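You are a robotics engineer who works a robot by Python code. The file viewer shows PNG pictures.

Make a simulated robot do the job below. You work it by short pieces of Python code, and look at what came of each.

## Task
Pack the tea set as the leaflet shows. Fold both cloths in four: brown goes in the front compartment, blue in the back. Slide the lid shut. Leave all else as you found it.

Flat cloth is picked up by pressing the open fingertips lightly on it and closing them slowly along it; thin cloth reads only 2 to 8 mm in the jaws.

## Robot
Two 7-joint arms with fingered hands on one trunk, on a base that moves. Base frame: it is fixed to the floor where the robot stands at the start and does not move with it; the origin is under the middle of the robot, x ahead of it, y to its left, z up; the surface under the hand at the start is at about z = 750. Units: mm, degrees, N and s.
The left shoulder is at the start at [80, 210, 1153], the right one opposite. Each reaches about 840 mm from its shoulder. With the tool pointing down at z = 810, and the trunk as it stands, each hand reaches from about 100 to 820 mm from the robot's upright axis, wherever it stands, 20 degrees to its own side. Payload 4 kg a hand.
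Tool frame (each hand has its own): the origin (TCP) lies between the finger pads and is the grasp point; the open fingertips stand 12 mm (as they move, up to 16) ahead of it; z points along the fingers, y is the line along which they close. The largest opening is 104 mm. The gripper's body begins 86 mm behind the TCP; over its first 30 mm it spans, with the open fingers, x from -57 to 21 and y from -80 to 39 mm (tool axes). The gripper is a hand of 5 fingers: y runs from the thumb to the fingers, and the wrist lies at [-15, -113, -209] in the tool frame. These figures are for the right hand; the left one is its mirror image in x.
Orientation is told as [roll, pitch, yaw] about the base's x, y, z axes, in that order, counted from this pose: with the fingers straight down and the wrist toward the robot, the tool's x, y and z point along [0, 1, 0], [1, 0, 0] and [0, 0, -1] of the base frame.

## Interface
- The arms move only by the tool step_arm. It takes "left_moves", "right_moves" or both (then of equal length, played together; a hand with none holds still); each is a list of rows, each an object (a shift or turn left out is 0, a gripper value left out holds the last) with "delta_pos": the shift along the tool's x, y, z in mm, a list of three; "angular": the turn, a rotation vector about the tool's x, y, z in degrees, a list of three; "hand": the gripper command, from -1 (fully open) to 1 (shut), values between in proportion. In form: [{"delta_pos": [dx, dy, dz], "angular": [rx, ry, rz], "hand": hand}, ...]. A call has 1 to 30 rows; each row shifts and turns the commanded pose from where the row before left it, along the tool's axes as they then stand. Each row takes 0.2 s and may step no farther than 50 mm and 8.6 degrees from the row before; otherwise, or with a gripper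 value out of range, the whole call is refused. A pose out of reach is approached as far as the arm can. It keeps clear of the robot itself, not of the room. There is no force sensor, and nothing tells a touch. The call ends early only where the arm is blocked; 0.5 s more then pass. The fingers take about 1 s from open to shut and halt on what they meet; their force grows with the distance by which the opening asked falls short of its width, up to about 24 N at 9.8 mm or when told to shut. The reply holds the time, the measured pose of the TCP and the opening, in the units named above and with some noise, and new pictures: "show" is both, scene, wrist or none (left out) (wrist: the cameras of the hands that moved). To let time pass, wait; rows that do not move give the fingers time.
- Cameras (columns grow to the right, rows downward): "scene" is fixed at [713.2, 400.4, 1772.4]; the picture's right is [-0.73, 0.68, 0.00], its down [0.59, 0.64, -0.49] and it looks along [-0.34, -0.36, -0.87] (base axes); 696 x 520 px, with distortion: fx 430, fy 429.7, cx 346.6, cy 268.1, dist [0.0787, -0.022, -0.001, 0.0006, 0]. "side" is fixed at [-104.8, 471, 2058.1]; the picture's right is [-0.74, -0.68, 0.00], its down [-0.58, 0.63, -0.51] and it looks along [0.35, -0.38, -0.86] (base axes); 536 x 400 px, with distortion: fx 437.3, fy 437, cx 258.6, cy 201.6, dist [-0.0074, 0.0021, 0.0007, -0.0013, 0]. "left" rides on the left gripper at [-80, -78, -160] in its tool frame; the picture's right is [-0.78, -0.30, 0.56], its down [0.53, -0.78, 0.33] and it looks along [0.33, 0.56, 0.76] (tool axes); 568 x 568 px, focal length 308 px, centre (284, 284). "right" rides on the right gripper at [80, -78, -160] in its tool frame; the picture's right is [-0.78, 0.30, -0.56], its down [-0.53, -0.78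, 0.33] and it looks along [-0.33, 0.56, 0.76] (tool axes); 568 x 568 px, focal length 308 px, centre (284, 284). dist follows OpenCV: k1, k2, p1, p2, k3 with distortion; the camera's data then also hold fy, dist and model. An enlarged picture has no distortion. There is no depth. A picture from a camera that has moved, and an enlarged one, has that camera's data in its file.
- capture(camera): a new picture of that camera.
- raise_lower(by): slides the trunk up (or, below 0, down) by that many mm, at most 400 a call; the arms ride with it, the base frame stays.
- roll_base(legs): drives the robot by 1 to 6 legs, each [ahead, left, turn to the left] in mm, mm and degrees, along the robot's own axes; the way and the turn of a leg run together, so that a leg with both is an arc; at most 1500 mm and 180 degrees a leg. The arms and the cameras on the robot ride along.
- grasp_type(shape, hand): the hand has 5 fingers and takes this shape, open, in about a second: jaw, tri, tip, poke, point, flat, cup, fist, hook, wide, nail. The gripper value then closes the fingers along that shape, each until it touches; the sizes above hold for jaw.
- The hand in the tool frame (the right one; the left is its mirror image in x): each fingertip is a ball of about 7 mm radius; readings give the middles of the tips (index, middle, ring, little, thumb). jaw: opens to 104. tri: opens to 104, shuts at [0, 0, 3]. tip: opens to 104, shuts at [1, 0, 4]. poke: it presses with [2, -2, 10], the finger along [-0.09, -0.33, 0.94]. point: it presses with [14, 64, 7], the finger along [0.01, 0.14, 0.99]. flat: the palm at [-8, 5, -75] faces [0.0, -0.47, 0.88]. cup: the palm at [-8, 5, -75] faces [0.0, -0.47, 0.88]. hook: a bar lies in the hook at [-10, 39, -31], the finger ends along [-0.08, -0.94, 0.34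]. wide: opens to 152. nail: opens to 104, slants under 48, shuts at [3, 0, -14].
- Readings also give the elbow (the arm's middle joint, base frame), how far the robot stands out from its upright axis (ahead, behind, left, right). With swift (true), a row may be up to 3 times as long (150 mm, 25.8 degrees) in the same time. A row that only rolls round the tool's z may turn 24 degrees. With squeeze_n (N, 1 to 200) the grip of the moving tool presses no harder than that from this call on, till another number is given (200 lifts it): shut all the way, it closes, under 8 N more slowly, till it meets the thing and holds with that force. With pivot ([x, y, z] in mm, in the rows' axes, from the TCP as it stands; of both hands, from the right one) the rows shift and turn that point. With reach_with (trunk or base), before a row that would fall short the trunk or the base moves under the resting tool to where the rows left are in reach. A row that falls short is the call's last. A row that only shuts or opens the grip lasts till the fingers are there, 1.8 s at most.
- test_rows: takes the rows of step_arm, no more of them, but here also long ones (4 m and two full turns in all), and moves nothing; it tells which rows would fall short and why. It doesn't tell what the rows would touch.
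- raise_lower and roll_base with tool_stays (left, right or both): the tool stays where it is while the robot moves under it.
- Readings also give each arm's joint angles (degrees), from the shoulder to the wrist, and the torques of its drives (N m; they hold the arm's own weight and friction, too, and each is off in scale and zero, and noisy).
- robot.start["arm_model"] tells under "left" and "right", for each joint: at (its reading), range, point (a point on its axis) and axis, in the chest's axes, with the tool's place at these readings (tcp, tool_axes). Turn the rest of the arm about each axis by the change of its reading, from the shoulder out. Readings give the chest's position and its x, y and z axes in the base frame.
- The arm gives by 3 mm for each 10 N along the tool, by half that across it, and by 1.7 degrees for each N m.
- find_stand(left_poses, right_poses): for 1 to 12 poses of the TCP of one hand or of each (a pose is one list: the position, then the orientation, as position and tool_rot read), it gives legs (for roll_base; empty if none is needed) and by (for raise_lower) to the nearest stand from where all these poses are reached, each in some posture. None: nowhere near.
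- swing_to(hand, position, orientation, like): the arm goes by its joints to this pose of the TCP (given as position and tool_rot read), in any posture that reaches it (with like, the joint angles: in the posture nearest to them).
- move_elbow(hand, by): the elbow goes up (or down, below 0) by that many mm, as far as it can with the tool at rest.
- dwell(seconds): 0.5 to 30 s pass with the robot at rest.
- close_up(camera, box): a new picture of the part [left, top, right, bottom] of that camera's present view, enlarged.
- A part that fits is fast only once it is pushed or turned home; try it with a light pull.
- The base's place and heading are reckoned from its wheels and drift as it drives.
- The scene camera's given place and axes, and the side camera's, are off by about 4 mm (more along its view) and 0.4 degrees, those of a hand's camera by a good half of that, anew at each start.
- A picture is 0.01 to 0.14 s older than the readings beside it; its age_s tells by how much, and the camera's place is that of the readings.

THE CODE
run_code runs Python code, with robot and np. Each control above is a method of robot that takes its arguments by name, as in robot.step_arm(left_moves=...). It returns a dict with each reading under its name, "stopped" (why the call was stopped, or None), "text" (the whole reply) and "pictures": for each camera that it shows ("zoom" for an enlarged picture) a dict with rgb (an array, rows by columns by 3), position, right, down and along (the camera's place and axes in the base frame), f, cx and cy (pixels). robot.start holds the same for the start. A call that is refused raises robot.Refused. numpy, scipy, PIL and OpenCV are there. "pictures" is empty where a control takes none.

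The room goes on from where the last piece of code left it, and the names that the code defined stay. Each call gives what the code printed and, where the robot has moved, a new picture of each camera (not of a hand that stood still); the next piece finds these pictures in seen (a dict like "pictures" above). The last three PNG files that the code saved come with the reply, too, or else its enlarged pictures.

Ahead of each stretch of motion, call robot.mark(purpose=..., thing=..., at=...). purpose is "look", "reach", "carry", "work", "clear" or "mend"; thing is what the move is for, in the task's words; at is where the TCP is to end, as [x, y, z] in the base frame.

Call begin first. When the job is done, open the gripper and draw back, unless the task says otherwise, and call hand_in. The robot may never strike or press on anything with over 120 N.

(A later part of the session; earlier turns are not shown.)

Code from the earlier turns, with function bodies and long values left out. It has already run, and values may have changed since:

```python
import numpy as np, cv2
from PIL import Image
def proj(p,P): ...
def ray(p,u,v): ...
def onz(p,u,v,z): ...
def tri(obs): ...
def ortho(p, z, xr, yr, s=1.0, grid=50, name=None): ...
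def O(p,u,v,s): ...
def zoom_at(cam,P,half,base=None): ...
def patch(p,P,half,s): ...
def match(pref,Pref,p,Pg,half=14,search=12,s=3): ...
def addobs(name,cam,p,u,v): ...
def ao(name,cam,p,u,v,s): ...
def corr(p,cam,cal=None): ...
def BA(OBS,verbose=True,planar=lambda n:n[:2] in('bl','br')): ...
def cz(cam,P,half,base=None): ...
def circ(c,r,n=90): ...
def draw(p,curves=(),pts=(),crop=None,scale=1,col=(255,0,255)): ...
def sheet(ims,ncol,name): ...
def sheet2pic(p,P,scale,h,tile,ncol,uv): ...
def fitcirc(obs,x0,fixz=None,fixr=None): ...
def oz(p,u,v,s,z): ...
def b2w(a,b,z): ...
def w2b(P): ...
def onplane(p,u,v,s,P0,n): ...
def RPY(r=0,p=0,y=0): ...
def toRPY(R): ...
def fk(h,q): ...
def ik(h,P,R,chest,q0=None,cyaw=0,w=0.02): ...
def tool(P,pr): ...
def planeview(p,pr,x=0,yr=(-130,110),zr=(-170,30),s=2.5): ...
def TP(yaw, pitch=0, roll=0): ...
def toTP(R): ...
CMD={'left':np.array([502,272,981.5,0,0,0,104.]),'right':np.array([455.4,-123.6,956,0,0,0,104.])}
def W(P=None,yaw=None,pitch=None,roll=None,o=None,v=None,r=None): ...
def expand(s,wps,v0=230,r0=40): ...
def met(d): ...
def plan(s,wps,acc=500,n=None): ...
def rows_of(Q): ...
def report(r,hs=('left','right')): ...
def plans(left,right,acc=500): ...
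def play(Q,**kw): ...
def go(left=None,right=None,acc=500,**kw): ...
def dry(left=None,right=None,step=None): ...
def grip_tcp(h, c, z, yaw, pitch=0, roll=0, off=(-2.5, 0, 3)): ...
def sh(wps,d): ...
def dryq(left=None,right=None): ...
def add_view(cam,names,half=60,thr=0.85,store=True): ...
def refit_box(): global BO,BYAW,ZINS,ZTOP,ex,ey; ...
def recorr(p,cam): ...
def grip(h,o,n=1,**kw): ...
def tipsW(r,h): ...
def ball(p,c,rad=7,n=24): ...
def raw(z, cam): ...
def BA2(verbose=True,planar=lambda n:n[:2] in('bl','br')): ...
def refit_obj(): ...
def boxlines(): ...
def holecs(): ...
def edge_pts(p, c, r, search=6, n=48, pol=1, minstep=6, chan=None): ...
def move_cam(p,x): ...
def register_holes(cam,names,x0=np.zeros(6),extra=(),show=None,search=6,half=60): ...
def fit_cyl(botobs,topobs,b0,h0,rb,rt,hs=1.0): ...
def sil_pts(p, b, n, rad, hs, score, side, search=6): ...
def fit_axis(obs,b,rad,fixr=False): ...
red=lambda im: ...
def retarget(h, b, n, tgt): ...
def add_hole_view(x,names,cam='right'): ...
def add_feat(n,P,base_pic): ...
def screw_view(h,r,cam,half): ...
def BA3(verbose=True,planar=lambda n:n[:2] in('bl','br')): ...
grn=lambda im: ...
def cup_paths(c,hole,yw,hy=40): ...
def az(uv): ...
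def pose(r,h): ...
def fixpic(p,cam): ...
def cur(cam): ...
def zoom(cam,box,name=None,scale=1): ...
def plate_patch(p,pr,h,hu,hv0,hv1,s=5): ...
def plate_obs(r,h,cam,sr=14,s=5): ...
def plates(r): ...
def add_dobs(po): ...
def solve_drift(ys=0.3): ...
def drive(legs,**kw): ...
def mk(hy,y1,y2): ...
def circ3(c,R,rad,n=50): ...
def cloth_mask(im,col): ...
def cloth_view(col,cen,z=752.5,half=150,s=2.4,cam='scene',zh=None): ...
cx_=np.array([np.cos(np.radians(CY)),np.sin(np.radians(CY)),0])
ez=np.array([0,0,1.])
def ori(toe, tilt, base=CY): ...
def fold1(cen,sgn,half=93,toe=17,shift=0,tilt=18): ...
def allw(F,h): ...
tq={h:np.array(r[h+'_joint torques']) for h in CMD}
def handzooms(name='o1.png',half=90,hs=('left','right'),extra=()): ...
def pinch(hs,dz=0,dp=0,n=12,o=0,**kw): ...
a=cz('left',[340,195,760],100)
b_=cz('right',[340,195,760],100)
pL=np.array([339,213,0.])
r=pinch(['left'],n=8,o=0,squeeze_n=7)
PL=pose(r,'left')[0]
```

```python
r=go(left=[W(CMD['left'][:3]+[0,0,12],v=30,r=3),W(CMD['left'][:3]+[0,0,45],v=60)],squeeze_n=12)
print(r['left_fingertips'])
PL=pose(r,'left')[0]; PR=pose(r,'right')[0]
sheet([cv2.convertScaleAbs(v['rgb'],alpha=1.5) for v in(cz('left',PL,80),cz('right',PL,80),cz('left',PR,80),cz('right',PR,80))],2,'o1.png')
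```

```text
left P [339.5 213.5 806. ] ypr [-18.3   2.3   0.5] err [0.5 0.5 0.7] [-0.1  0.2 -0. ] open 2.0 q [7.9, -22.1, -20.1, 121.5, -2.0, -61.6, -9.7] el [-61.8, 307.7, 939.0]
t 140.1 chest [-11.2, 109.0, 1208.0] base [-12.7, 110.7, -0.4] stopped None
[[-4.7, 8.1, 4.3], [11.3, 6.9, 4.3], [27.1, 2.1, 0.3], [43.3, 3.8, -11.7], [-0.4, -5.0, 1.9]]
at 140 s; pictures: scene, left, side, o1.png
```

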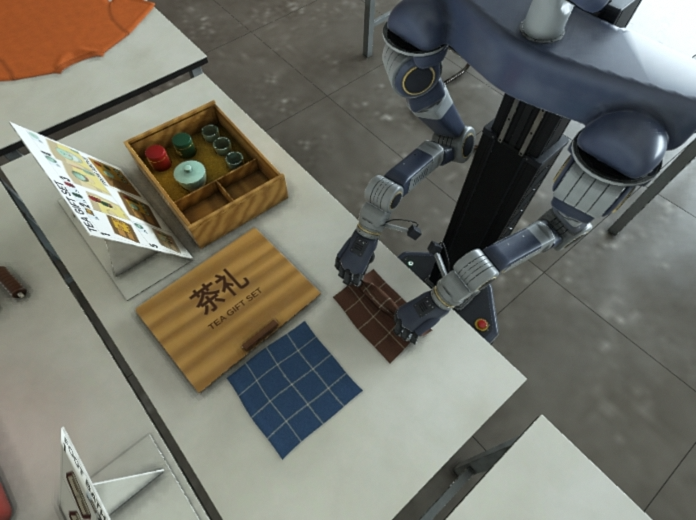

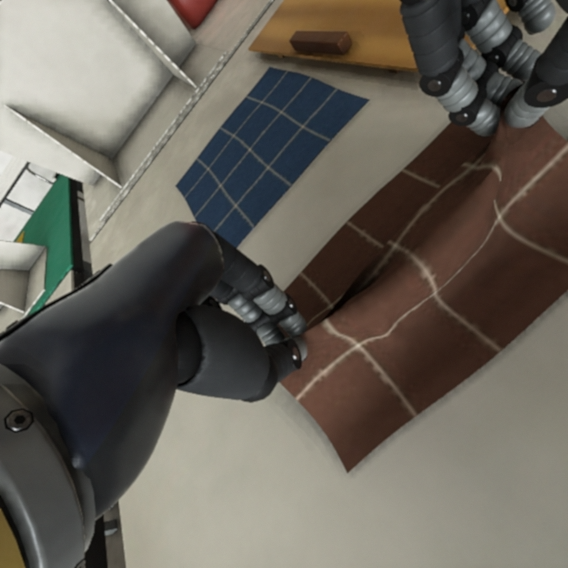

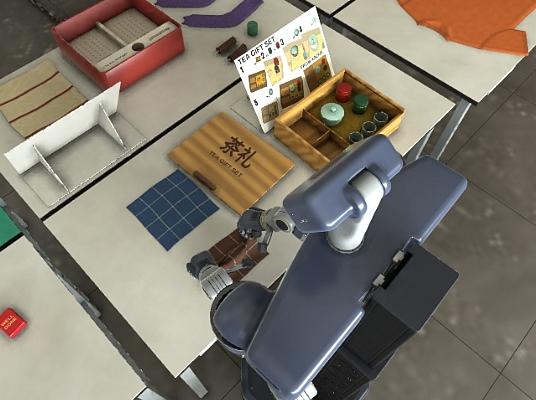

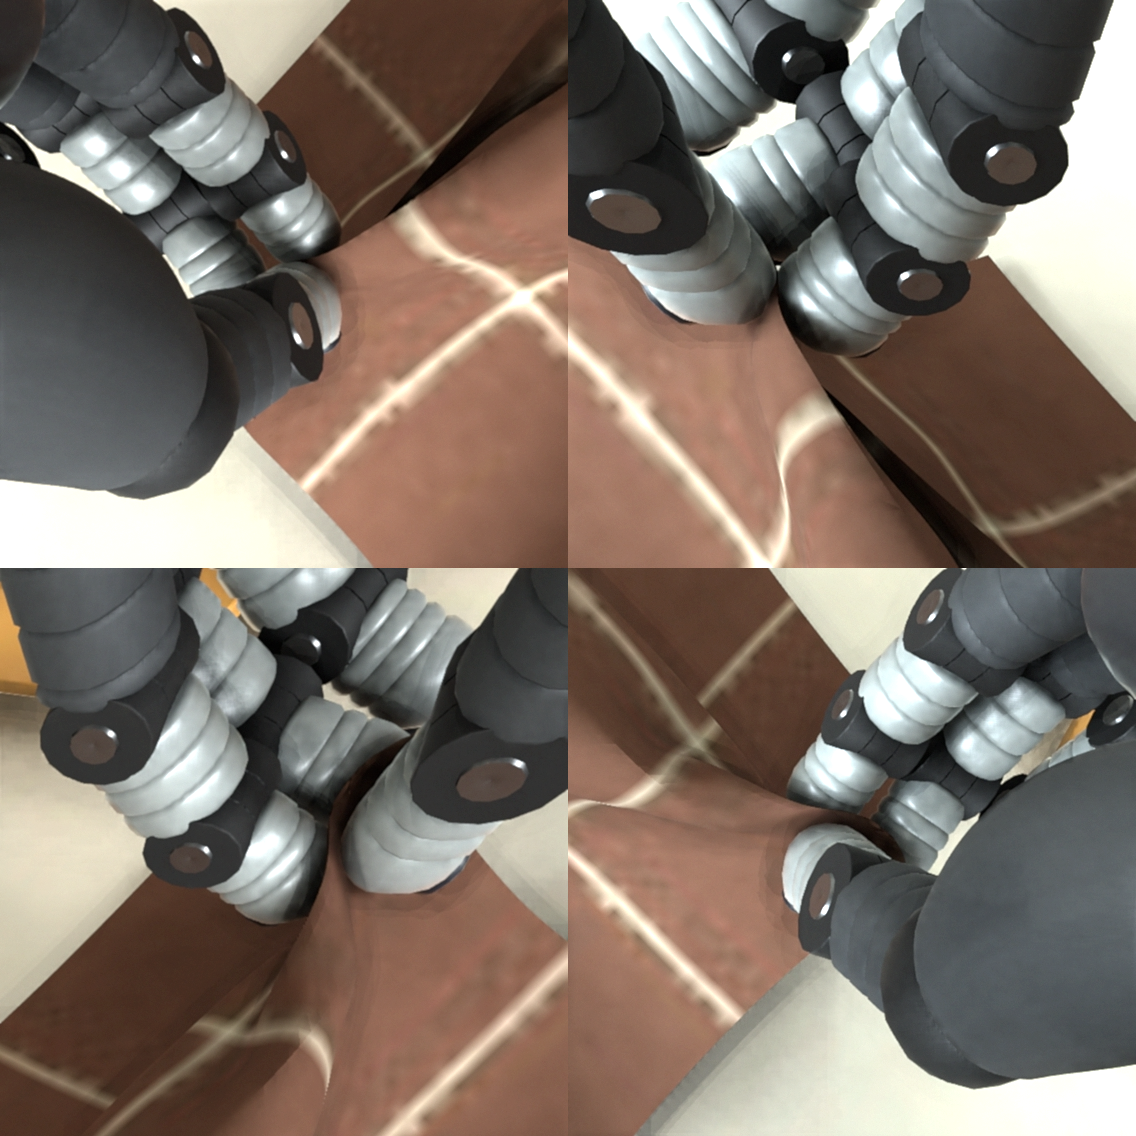

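```python
robot.mark(purpose='work',thing='fold the brown cloth',at=[332,41,900])
r=go(left=[W([341,217,900],*ori(-15,0),v=70)],right=[W([331,41,900],*ori(17,0),v=70)])
for h in CMD: print(h,r[h+'_fingertips'])
vs={c:cz(c,[338,130,820],h) for c,h in(('scene',85),('side',60),('left',200),('right',200))}
sheet([cv2.convertScaleAbs(v['rgb'],alpha=1.3) for v in vs.values()],2,'o1.png')
```

```text
left P [341.9 217.3 901. ] ypr [-18.2   0.3   0. ] err [0.9 0.3 1. ] [-0.1 -0.3  0.1] open 2.0 q [7.8, -6.4, -24.2, 133.3, -1.0, -90.3, -3.0] el [18.3, 319.8, 907.6]
right P [332.1  39.3 900.6] ypr [13.9  0.2  0.5] err [ 1.1 -1.7  0.6] [ 0.5 -0.1  0.2] open 7.9 q [38.6, -11.9, -64.6, 132.1, -15.0, -88.9, 3.0] el [0.6, -69.3, 915.4]
t 142.2 chest [-10.6, 109.0, 1206.8] base [-12.7, 110.7, -0.4] stopped None
left [[-4.7, 8.1, 4.3], [11.3, 6.9, 4.3], [27.1, 2.1, 0.3], [43.3, 3.8, -11.7], [-0.4, -5.0, 1.9]]
right [[6.2, 10.2, 3.6], [-10.6, 8.1, 1.8], [-26.5, 6.1, 0.4], [-43.3, 8.6, -12.3], [0.5, -2.7, -0.6]]
at 143 s; pictures: scene, right, left, side, o1.png
```

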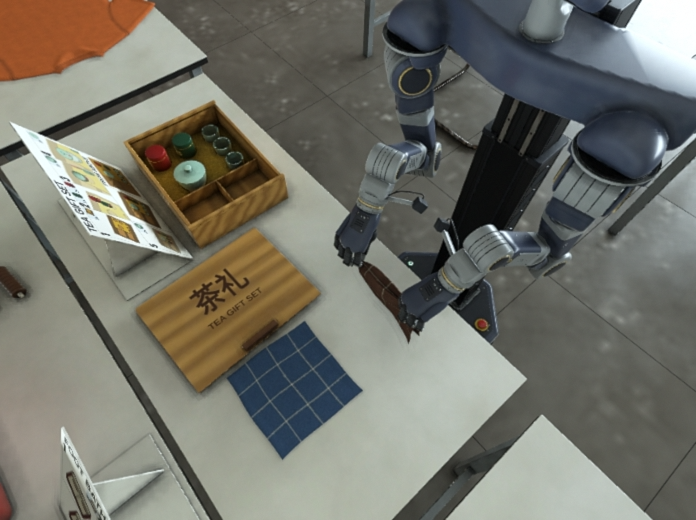

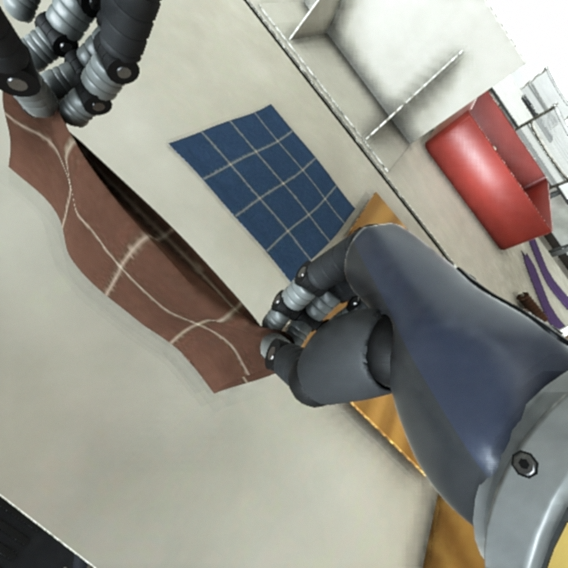

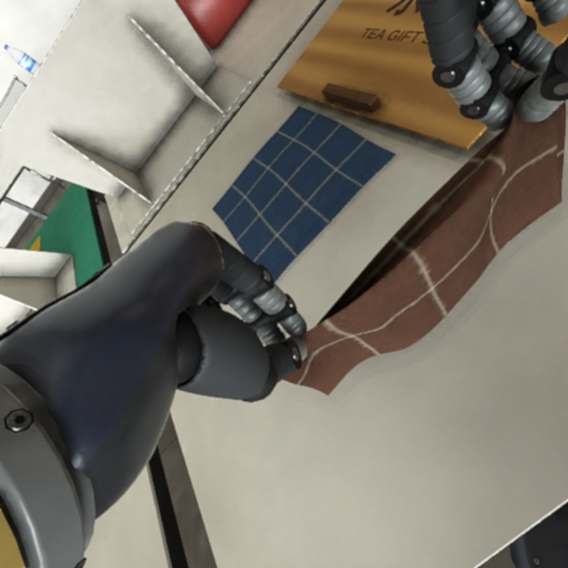

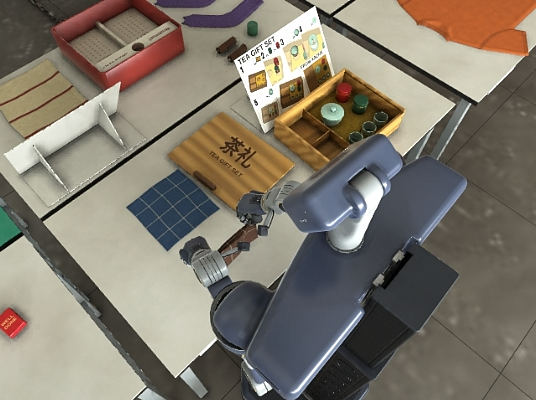

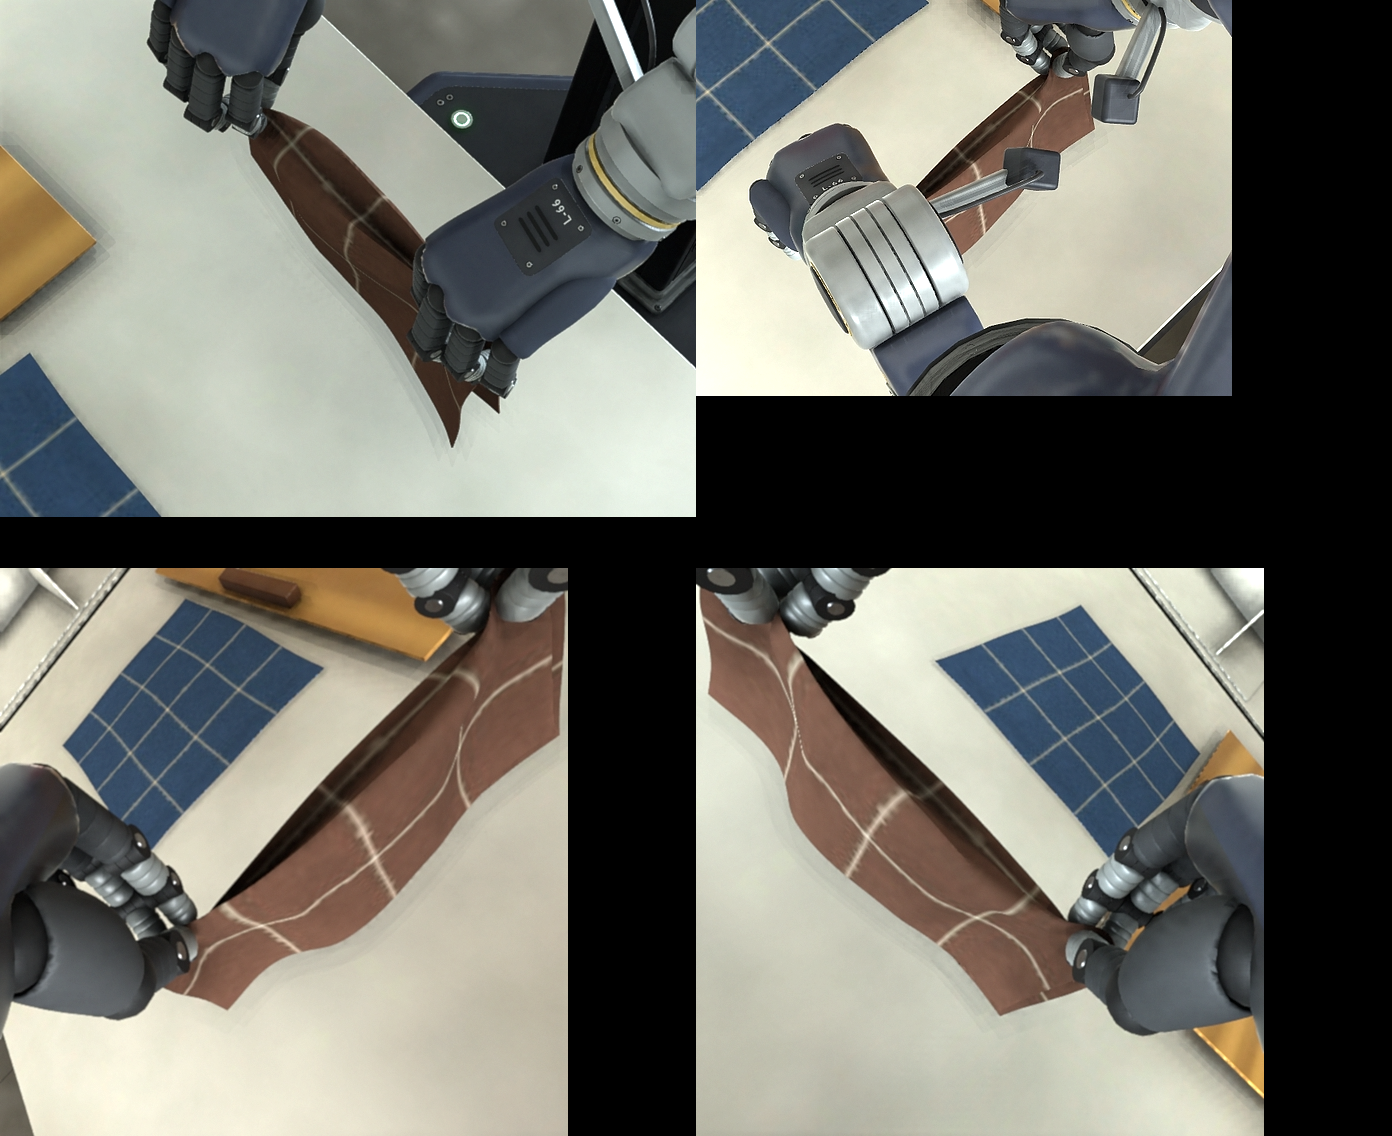

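```python
L_=lambda u,v:(vs['left'],u,v-568); R_=lambda u,v:(vs['right'],u-696,v-568); S_=lambda u,v:(vs['scene'],u,v); D_=lambda u,v:(vs['side'],u-696,v)
print('near-left corner',tri([L_(228,1010),R_(708,693),S_(499,413)]))
print('near-right corner',tri([L_(559,735),R_(1000,1015),D_(1094,128)]))
print('near edge y187',tri([L_(298,951),R_(786,778)])); print('near edge mid',tri([L_(396,896),R_(847,876)])); print('near edge y70',tri([L_(468,805),R_(938,945)]))
print('middle cross',tri([L_(326,790),R_(935,788),S_(356,220)]))
for z in(755,765,775): print('far-left corner if z',z,onz(*S_(453,447),z),'far mid',onz(*S_(358,290),z))
```

```text
near-left corner (array([335.3, 248.8, 810.5]), [np.float64(2.08361767971919), np.float64(0.30564224756252295), np.float64(2.380776793306801)])
near-right corner (array([313.3,  25.7, 804.1]), [np.float64(0.8912581095641613), np.float64(0.28759071389501), np.float64(1.0620605049004321)])
near edge y187 (array([328.1, 192.2, 816.9]), [np.float64(0.4262927771791866), np.float64(0.42629277717936254)])
near edge mid (array([312.3, 136.8, 815.4]), [np.float64(0.3411149511008803), np.float64(0.34111495110084195)])
near edge y70 (array([317.7,  79.6, 814.4]), [np.float64(1.0937424512698681), np.float64(1.0937424512697986)])
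middle cross (array([339.4, 129.4, 892.1]), [np.float64(1.6807774410608638), np.float64(0.9216324635974964), np.float64(0.9737396694147176)])
far-left corner if z 755 [348.9 238.  755. ] far mid [316.7 125.  755. ]
far-left corner if z 765 [352.5 239.6 765. ] far mid [320.6 127.6 765. ]
far-left corner if z 775 [356.  241.1 775. ] far mid [324.5 130.3 775. ]
at 143 s; pictures: none, as the robot has not moved
```

```python
L0=CMD['left'][:3]*[1,1,0]; R0_=CMD['right'][:3]*[1,1,0]
def both(seq,tl=-15,tr=17,v=60,r=10,L=None,Rr=None,**kw):
    L=L0 if L is None else L; Rr=R0_ if Rr is None else Rr
    wl=[W(L+cx_*d+ez*z,*ori(tl,t),v=v,r=r) for d,z,t in seq]; wr=[W(Rr+cx_*d+ez*z,*ori(tr,t),v=v,r=r) for d,z,t in seq]
    return go(left=wl,right=wr,**kw)
def four(P,name='o1.png',hs=(85,60,200,200),alpha=1.3):
    vs={c:cz(c,P,h) for c,h in zip(('scene','side','left','right'),hs)}
    sheet([cv2.convertScaleAbs(v['rgb'],alpha=alpha) for v in vs.values()],2,name); return vs
r=both([(10,878,-2),(32,858,-4)])
vs=four([360,130,800])
```

```text
left P [373.6 215.6 858.6] ypr [-18.4  -4.   -1. ] err [0.7 0.4 0.6] [ 0.1  0.1 -0.1] open 2.0 q [8.8, -1.7, -22.9, 121.5, 2.4, -86.8, -3.3] el [40.3, 321.5, 908.5]
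right P [364.7  37.1 858.6] ypr [14.1 -3.8  1.3] err [ 1.8 -2.1  0.6] [0.1 0.  0.3] open 7.9 q [41.7, -4.0, -64.5, 121.3, -6.6, -86.2, 6.2] el [33.8, -93.9, 909.9]
t 144.1 chest [-10.8, 109.1, 1208.4] base [-12.7, 110.7, -0.4] stopped None
at 145 s; pictures: scene, right, left, side, o1.png
```

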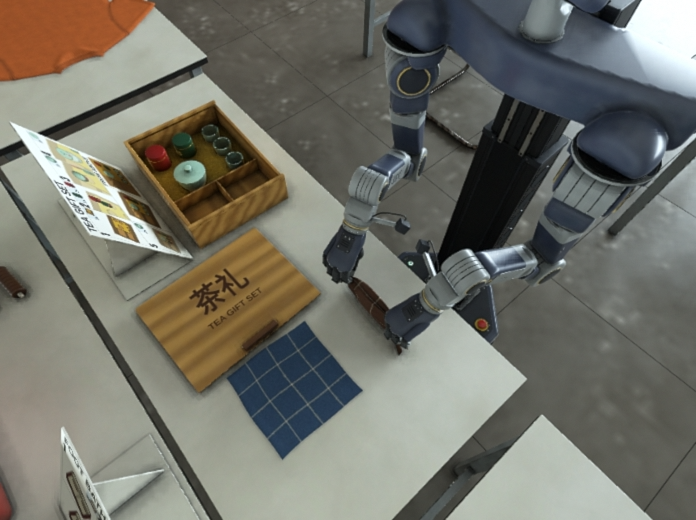

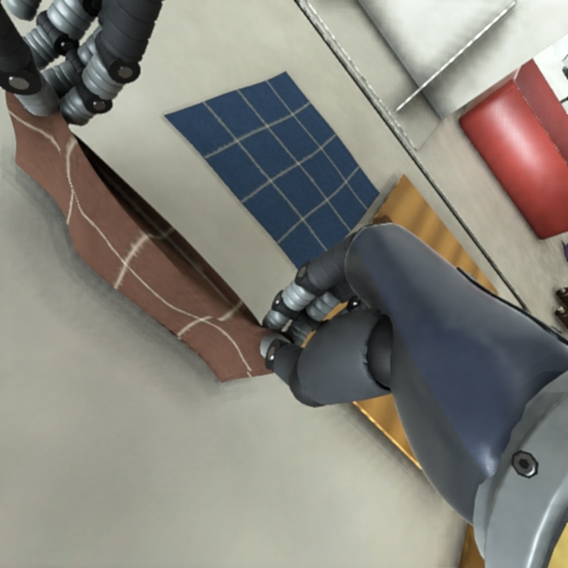

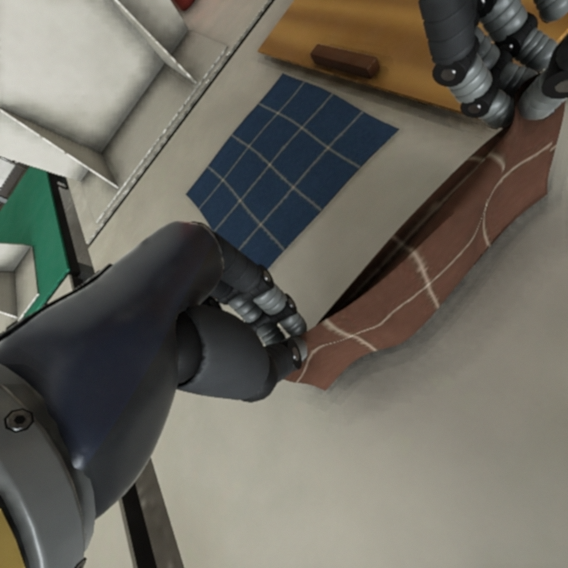

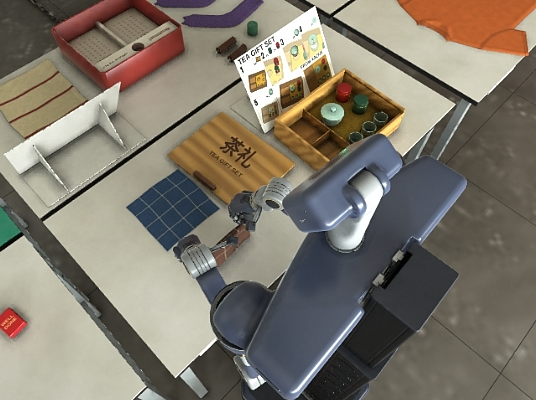

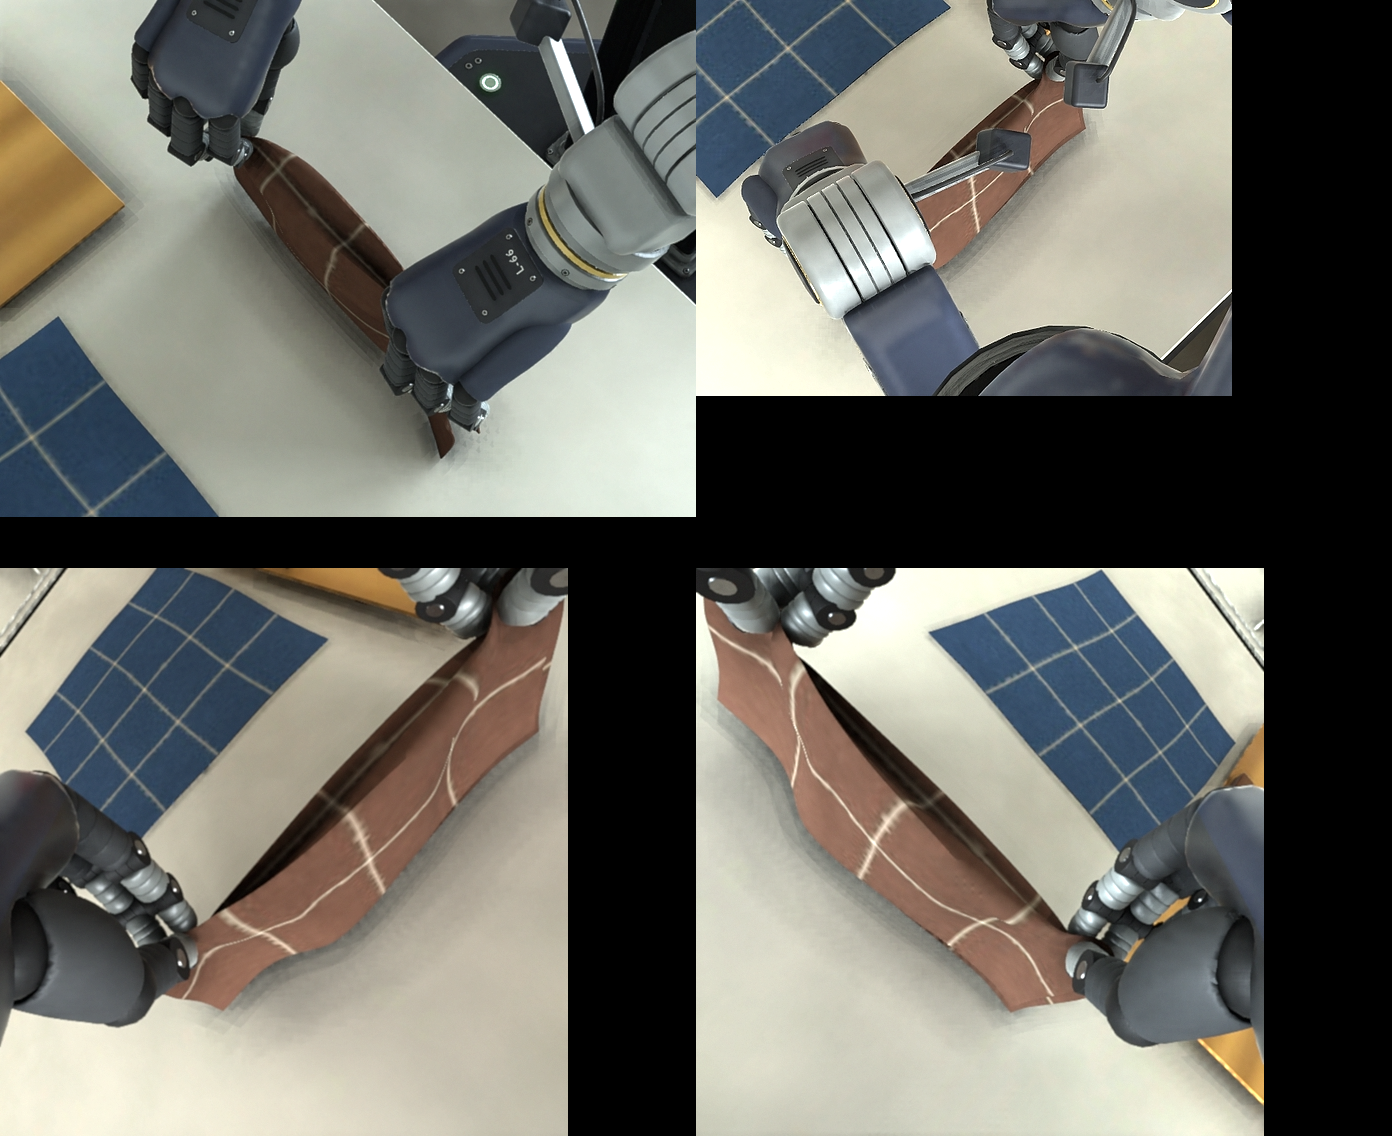

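```python
r=both([(30,842,-5),(62,812,-10),(108,772,-16)],v=70,r=8)
vs=four([410,130,765])
```

```text
left P [449.8 210.6 774.1] ypr [-18.9 -15.8  -4.4] err [ 1.  -0.2  2.1] [-0.   0.4 -0. ] open 2.0 q [7.5, 15.5, -21.8, 89.5, 10.7, -82.6, -1.3] el [130.1, 333.1, 914.0]
right P [439.5  34.8 772.5] ypr [ 14.8 -15.3   5.1] err [ 0.7 -0.   0.5] [0.3 0.1 0.4] open 7.9 q [31.7, 22.8, -61.7, 90.6, 17.9, -79.0, 19.3] el [146.4, -177.9, 927.1]
t 146.8 chest [-8.9, 108.2, 1207.0] base [-12.7, 110.7, -0.4] stopped None
at 147 s; pictures: scene, right, left, side, o1.png
```

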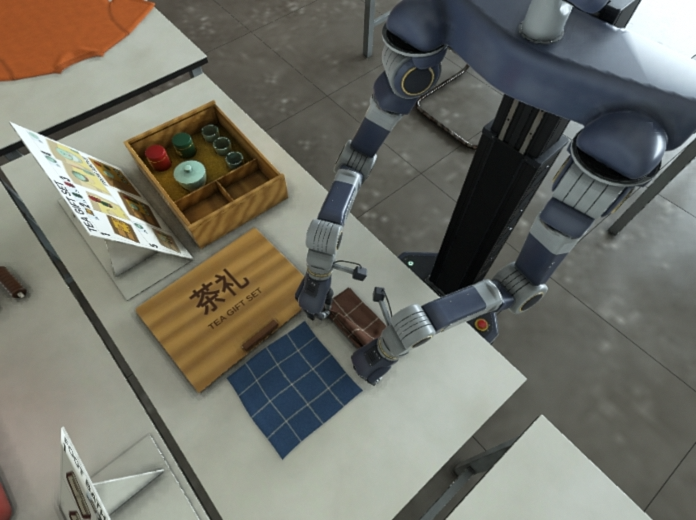

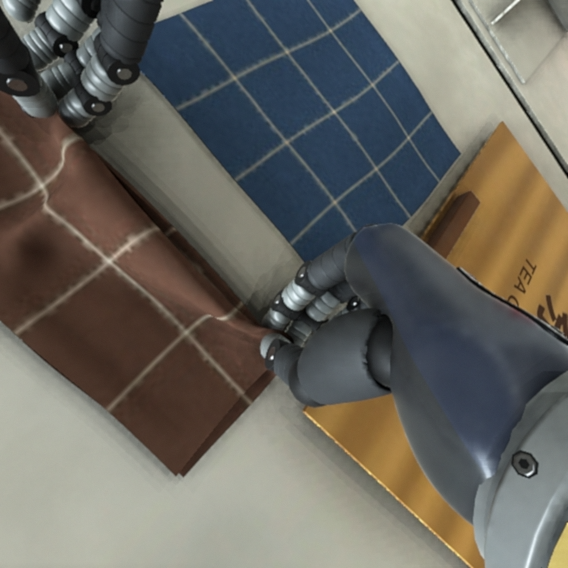

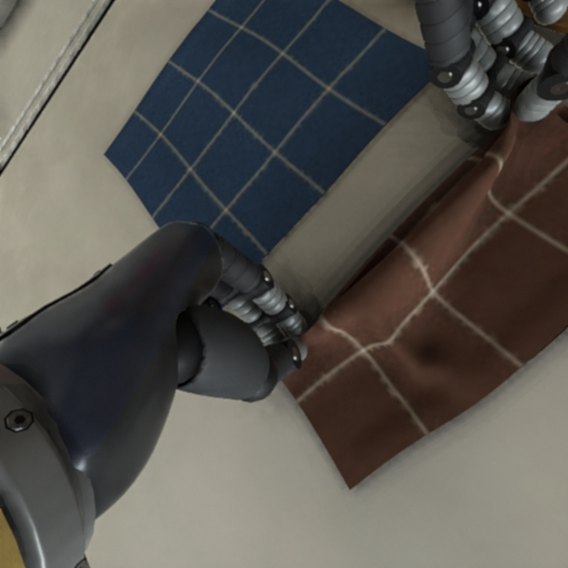

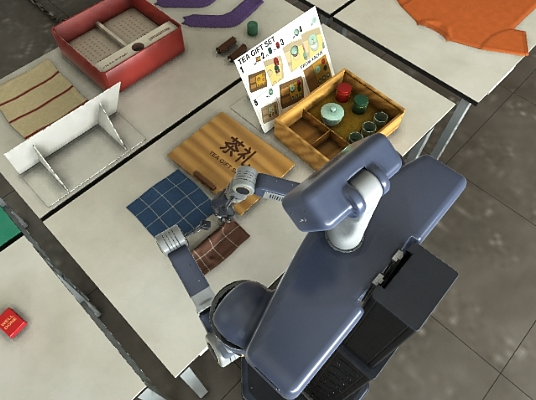

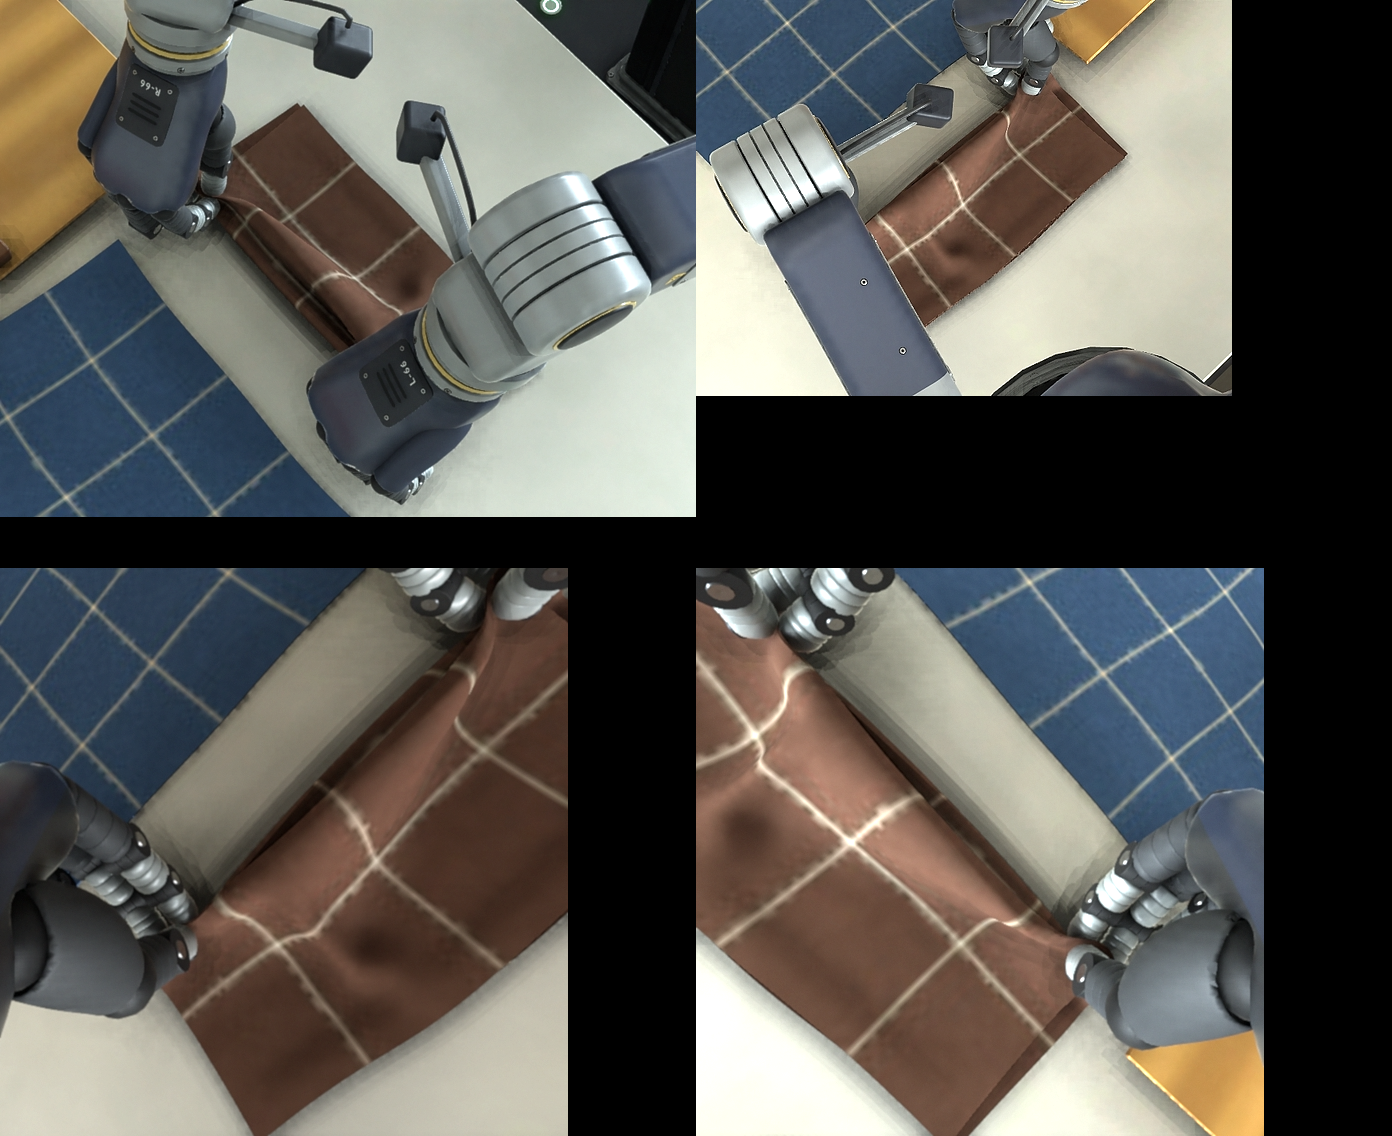

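```python
Lp=CMD['left'][:3].copy(); Rp=CMD['right'][:3].copy()
robot.mark(purpose='clear',thing='brown cloth',at=[410,90,860])
r=go(left=[W(Lp+[0,0,3],o=26,v=45,r=3),W(Lp+[0,0,35],o=34,v=100,r=20),W([470,370,880],*ori(-15,0),o=44)],
     right=[W(Rp+[0,1,3],o=26,v=45,r=3),W(Rp+[0,2,35],o=34,v=100,r=20),W([415,90,850],55,0,0,o=50)])
vs=four([410,130,757])
im=ortho(cz('scene',[410,130,757],85),756,(300,520),(-10,270),3,grid=20); Image.fromarray(cv2.convertScaleAbs(im,alpha=1.4)).save('o2.png')
```

```text
left P [470.8 371.6 881.3] ypr [-18.3   0.1   0.2] err [0.8 1.6 1.3] [ 0.2 -0.2 -0. ] open 42.5 q [26.5, 17.1, -9.0, 105.3, 22.9, -90.0, -28.7] el [129.1, 352.7, 917.0]
right P [416.1  89.3 849.7] ypr [55.4  0.1  0.1] err [ 1.1 -0.7 -0.3] [0.1 0.  0.4] open 48.8 q [37.3, 25.2, -67.7, 103.7, 35.8, -76.1, -16.7] el [151.0, -189.7, 933.1]
t 150.7 chest [-9.1, 108.6, 1206.8] base [-12.7, 110.7, -0.4] stopped None
at 151 s; pictures: scene, right, left, side, o1.png, o2.png
```

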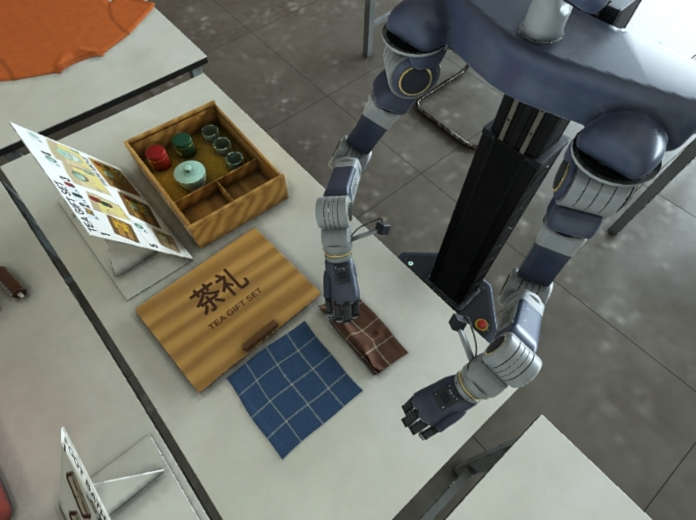

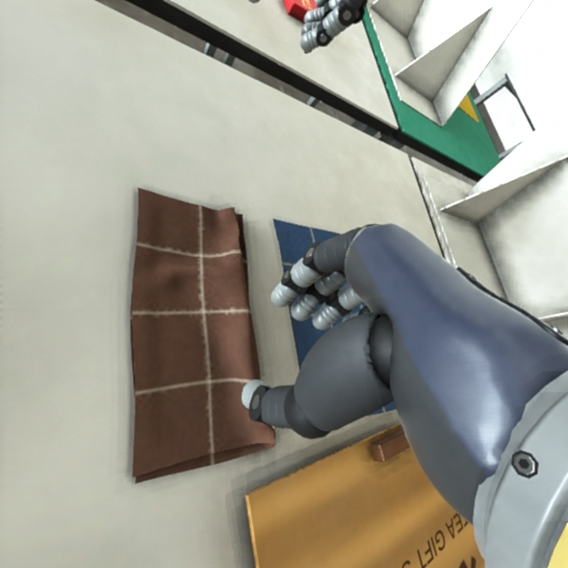

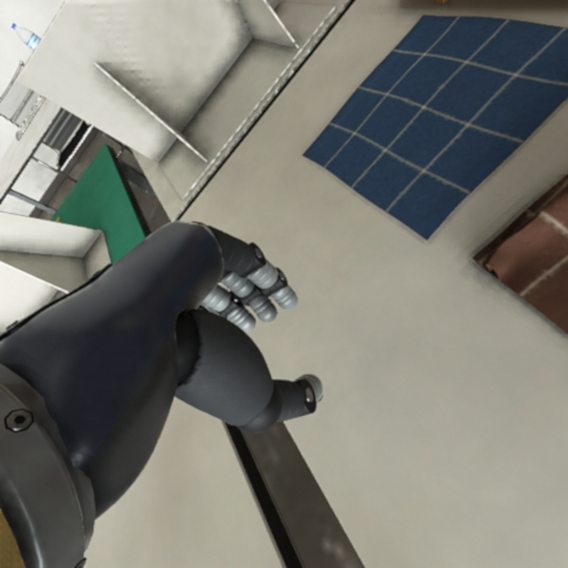

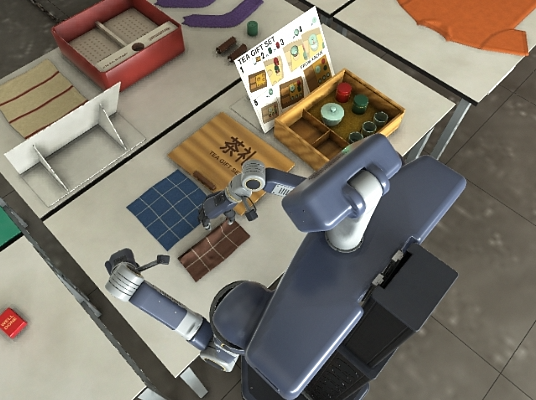

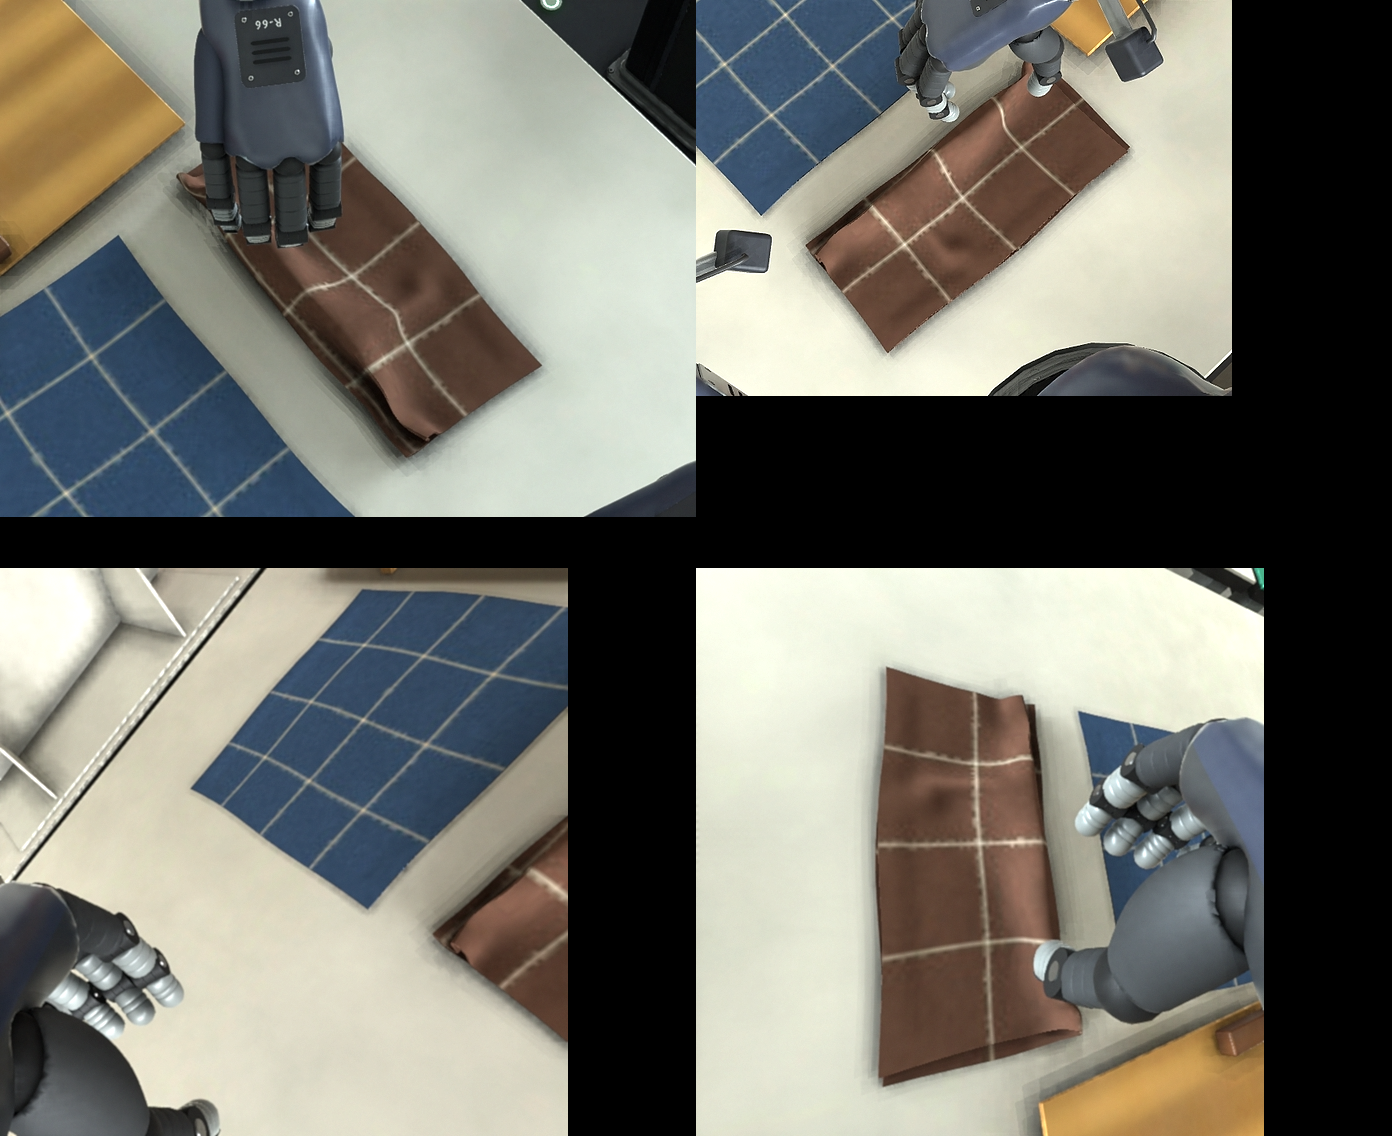

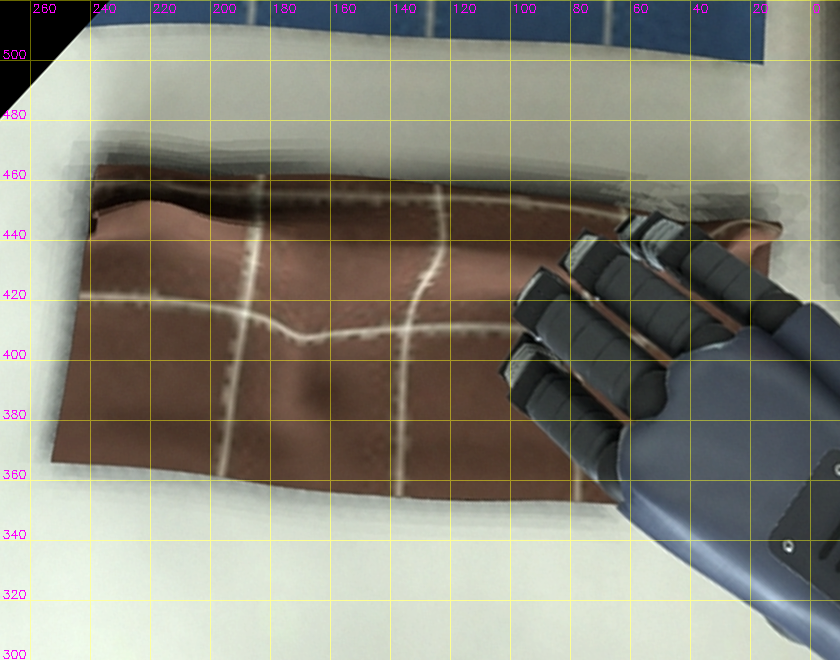

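```python
p2=np.array([409,141,0.])
wr=[W(p2+ez*795,87,0,0,o=50,r=15),W(p2+ez*775,v=90,r=3),W(p2+ez*761.5,v=45)]
print(dryq(right=wr+[W(p2+ez*900),W([400,-100,990],40),W(b2w(-115,114,990),-4),W(b2w(-115,114,880)),W(b2w(-20,114,780),-4,-15)]))
tq['right']=np.array(r['right_joint torques'])
robot.mark(purpose='reach',thing='brown cloth',at=[409,141,762])
r=go(right=wr); print(r['right_fingertips'],np.array(r['right_joint torques'])-tq['right'],np.round(tipsW(r,'right')[:,2]-7,1))
vs=four([409,135,765],hs=(50,40,90,130),alpha=1.4)
```

```text
29 rows: every row is in reach
right P [410.2 139.1 763.7] ypr [87.2  0.3 -0. ] err [ 1.2 -1.9  2.2] [ 0.3 -0.   0.2] open 49.1 q [25.0, 32.3, -69.6, 78.7, 58.3, -65.6, -51.6] el [200.2, -185.4, 951.9]
t 152.8 chest [-9.0, 109.7, 1207.9] base [-12.7, 110.7, -0.4] stopped None
[[6.0, 32.1, 3.9], [-11.0, 31.6, 4.0], [-26.7, 31.6, -0.3], [-42.4, 33.9, -11.9], [0.4, -33.1, 3.3]] [ 0.5  1.2  0.  -0.3 -0.  -0.3  0. ] [753.  752.9 757.2 768.8 753.2]
at 153 s; pictures: scene, right, side, o1.png
```

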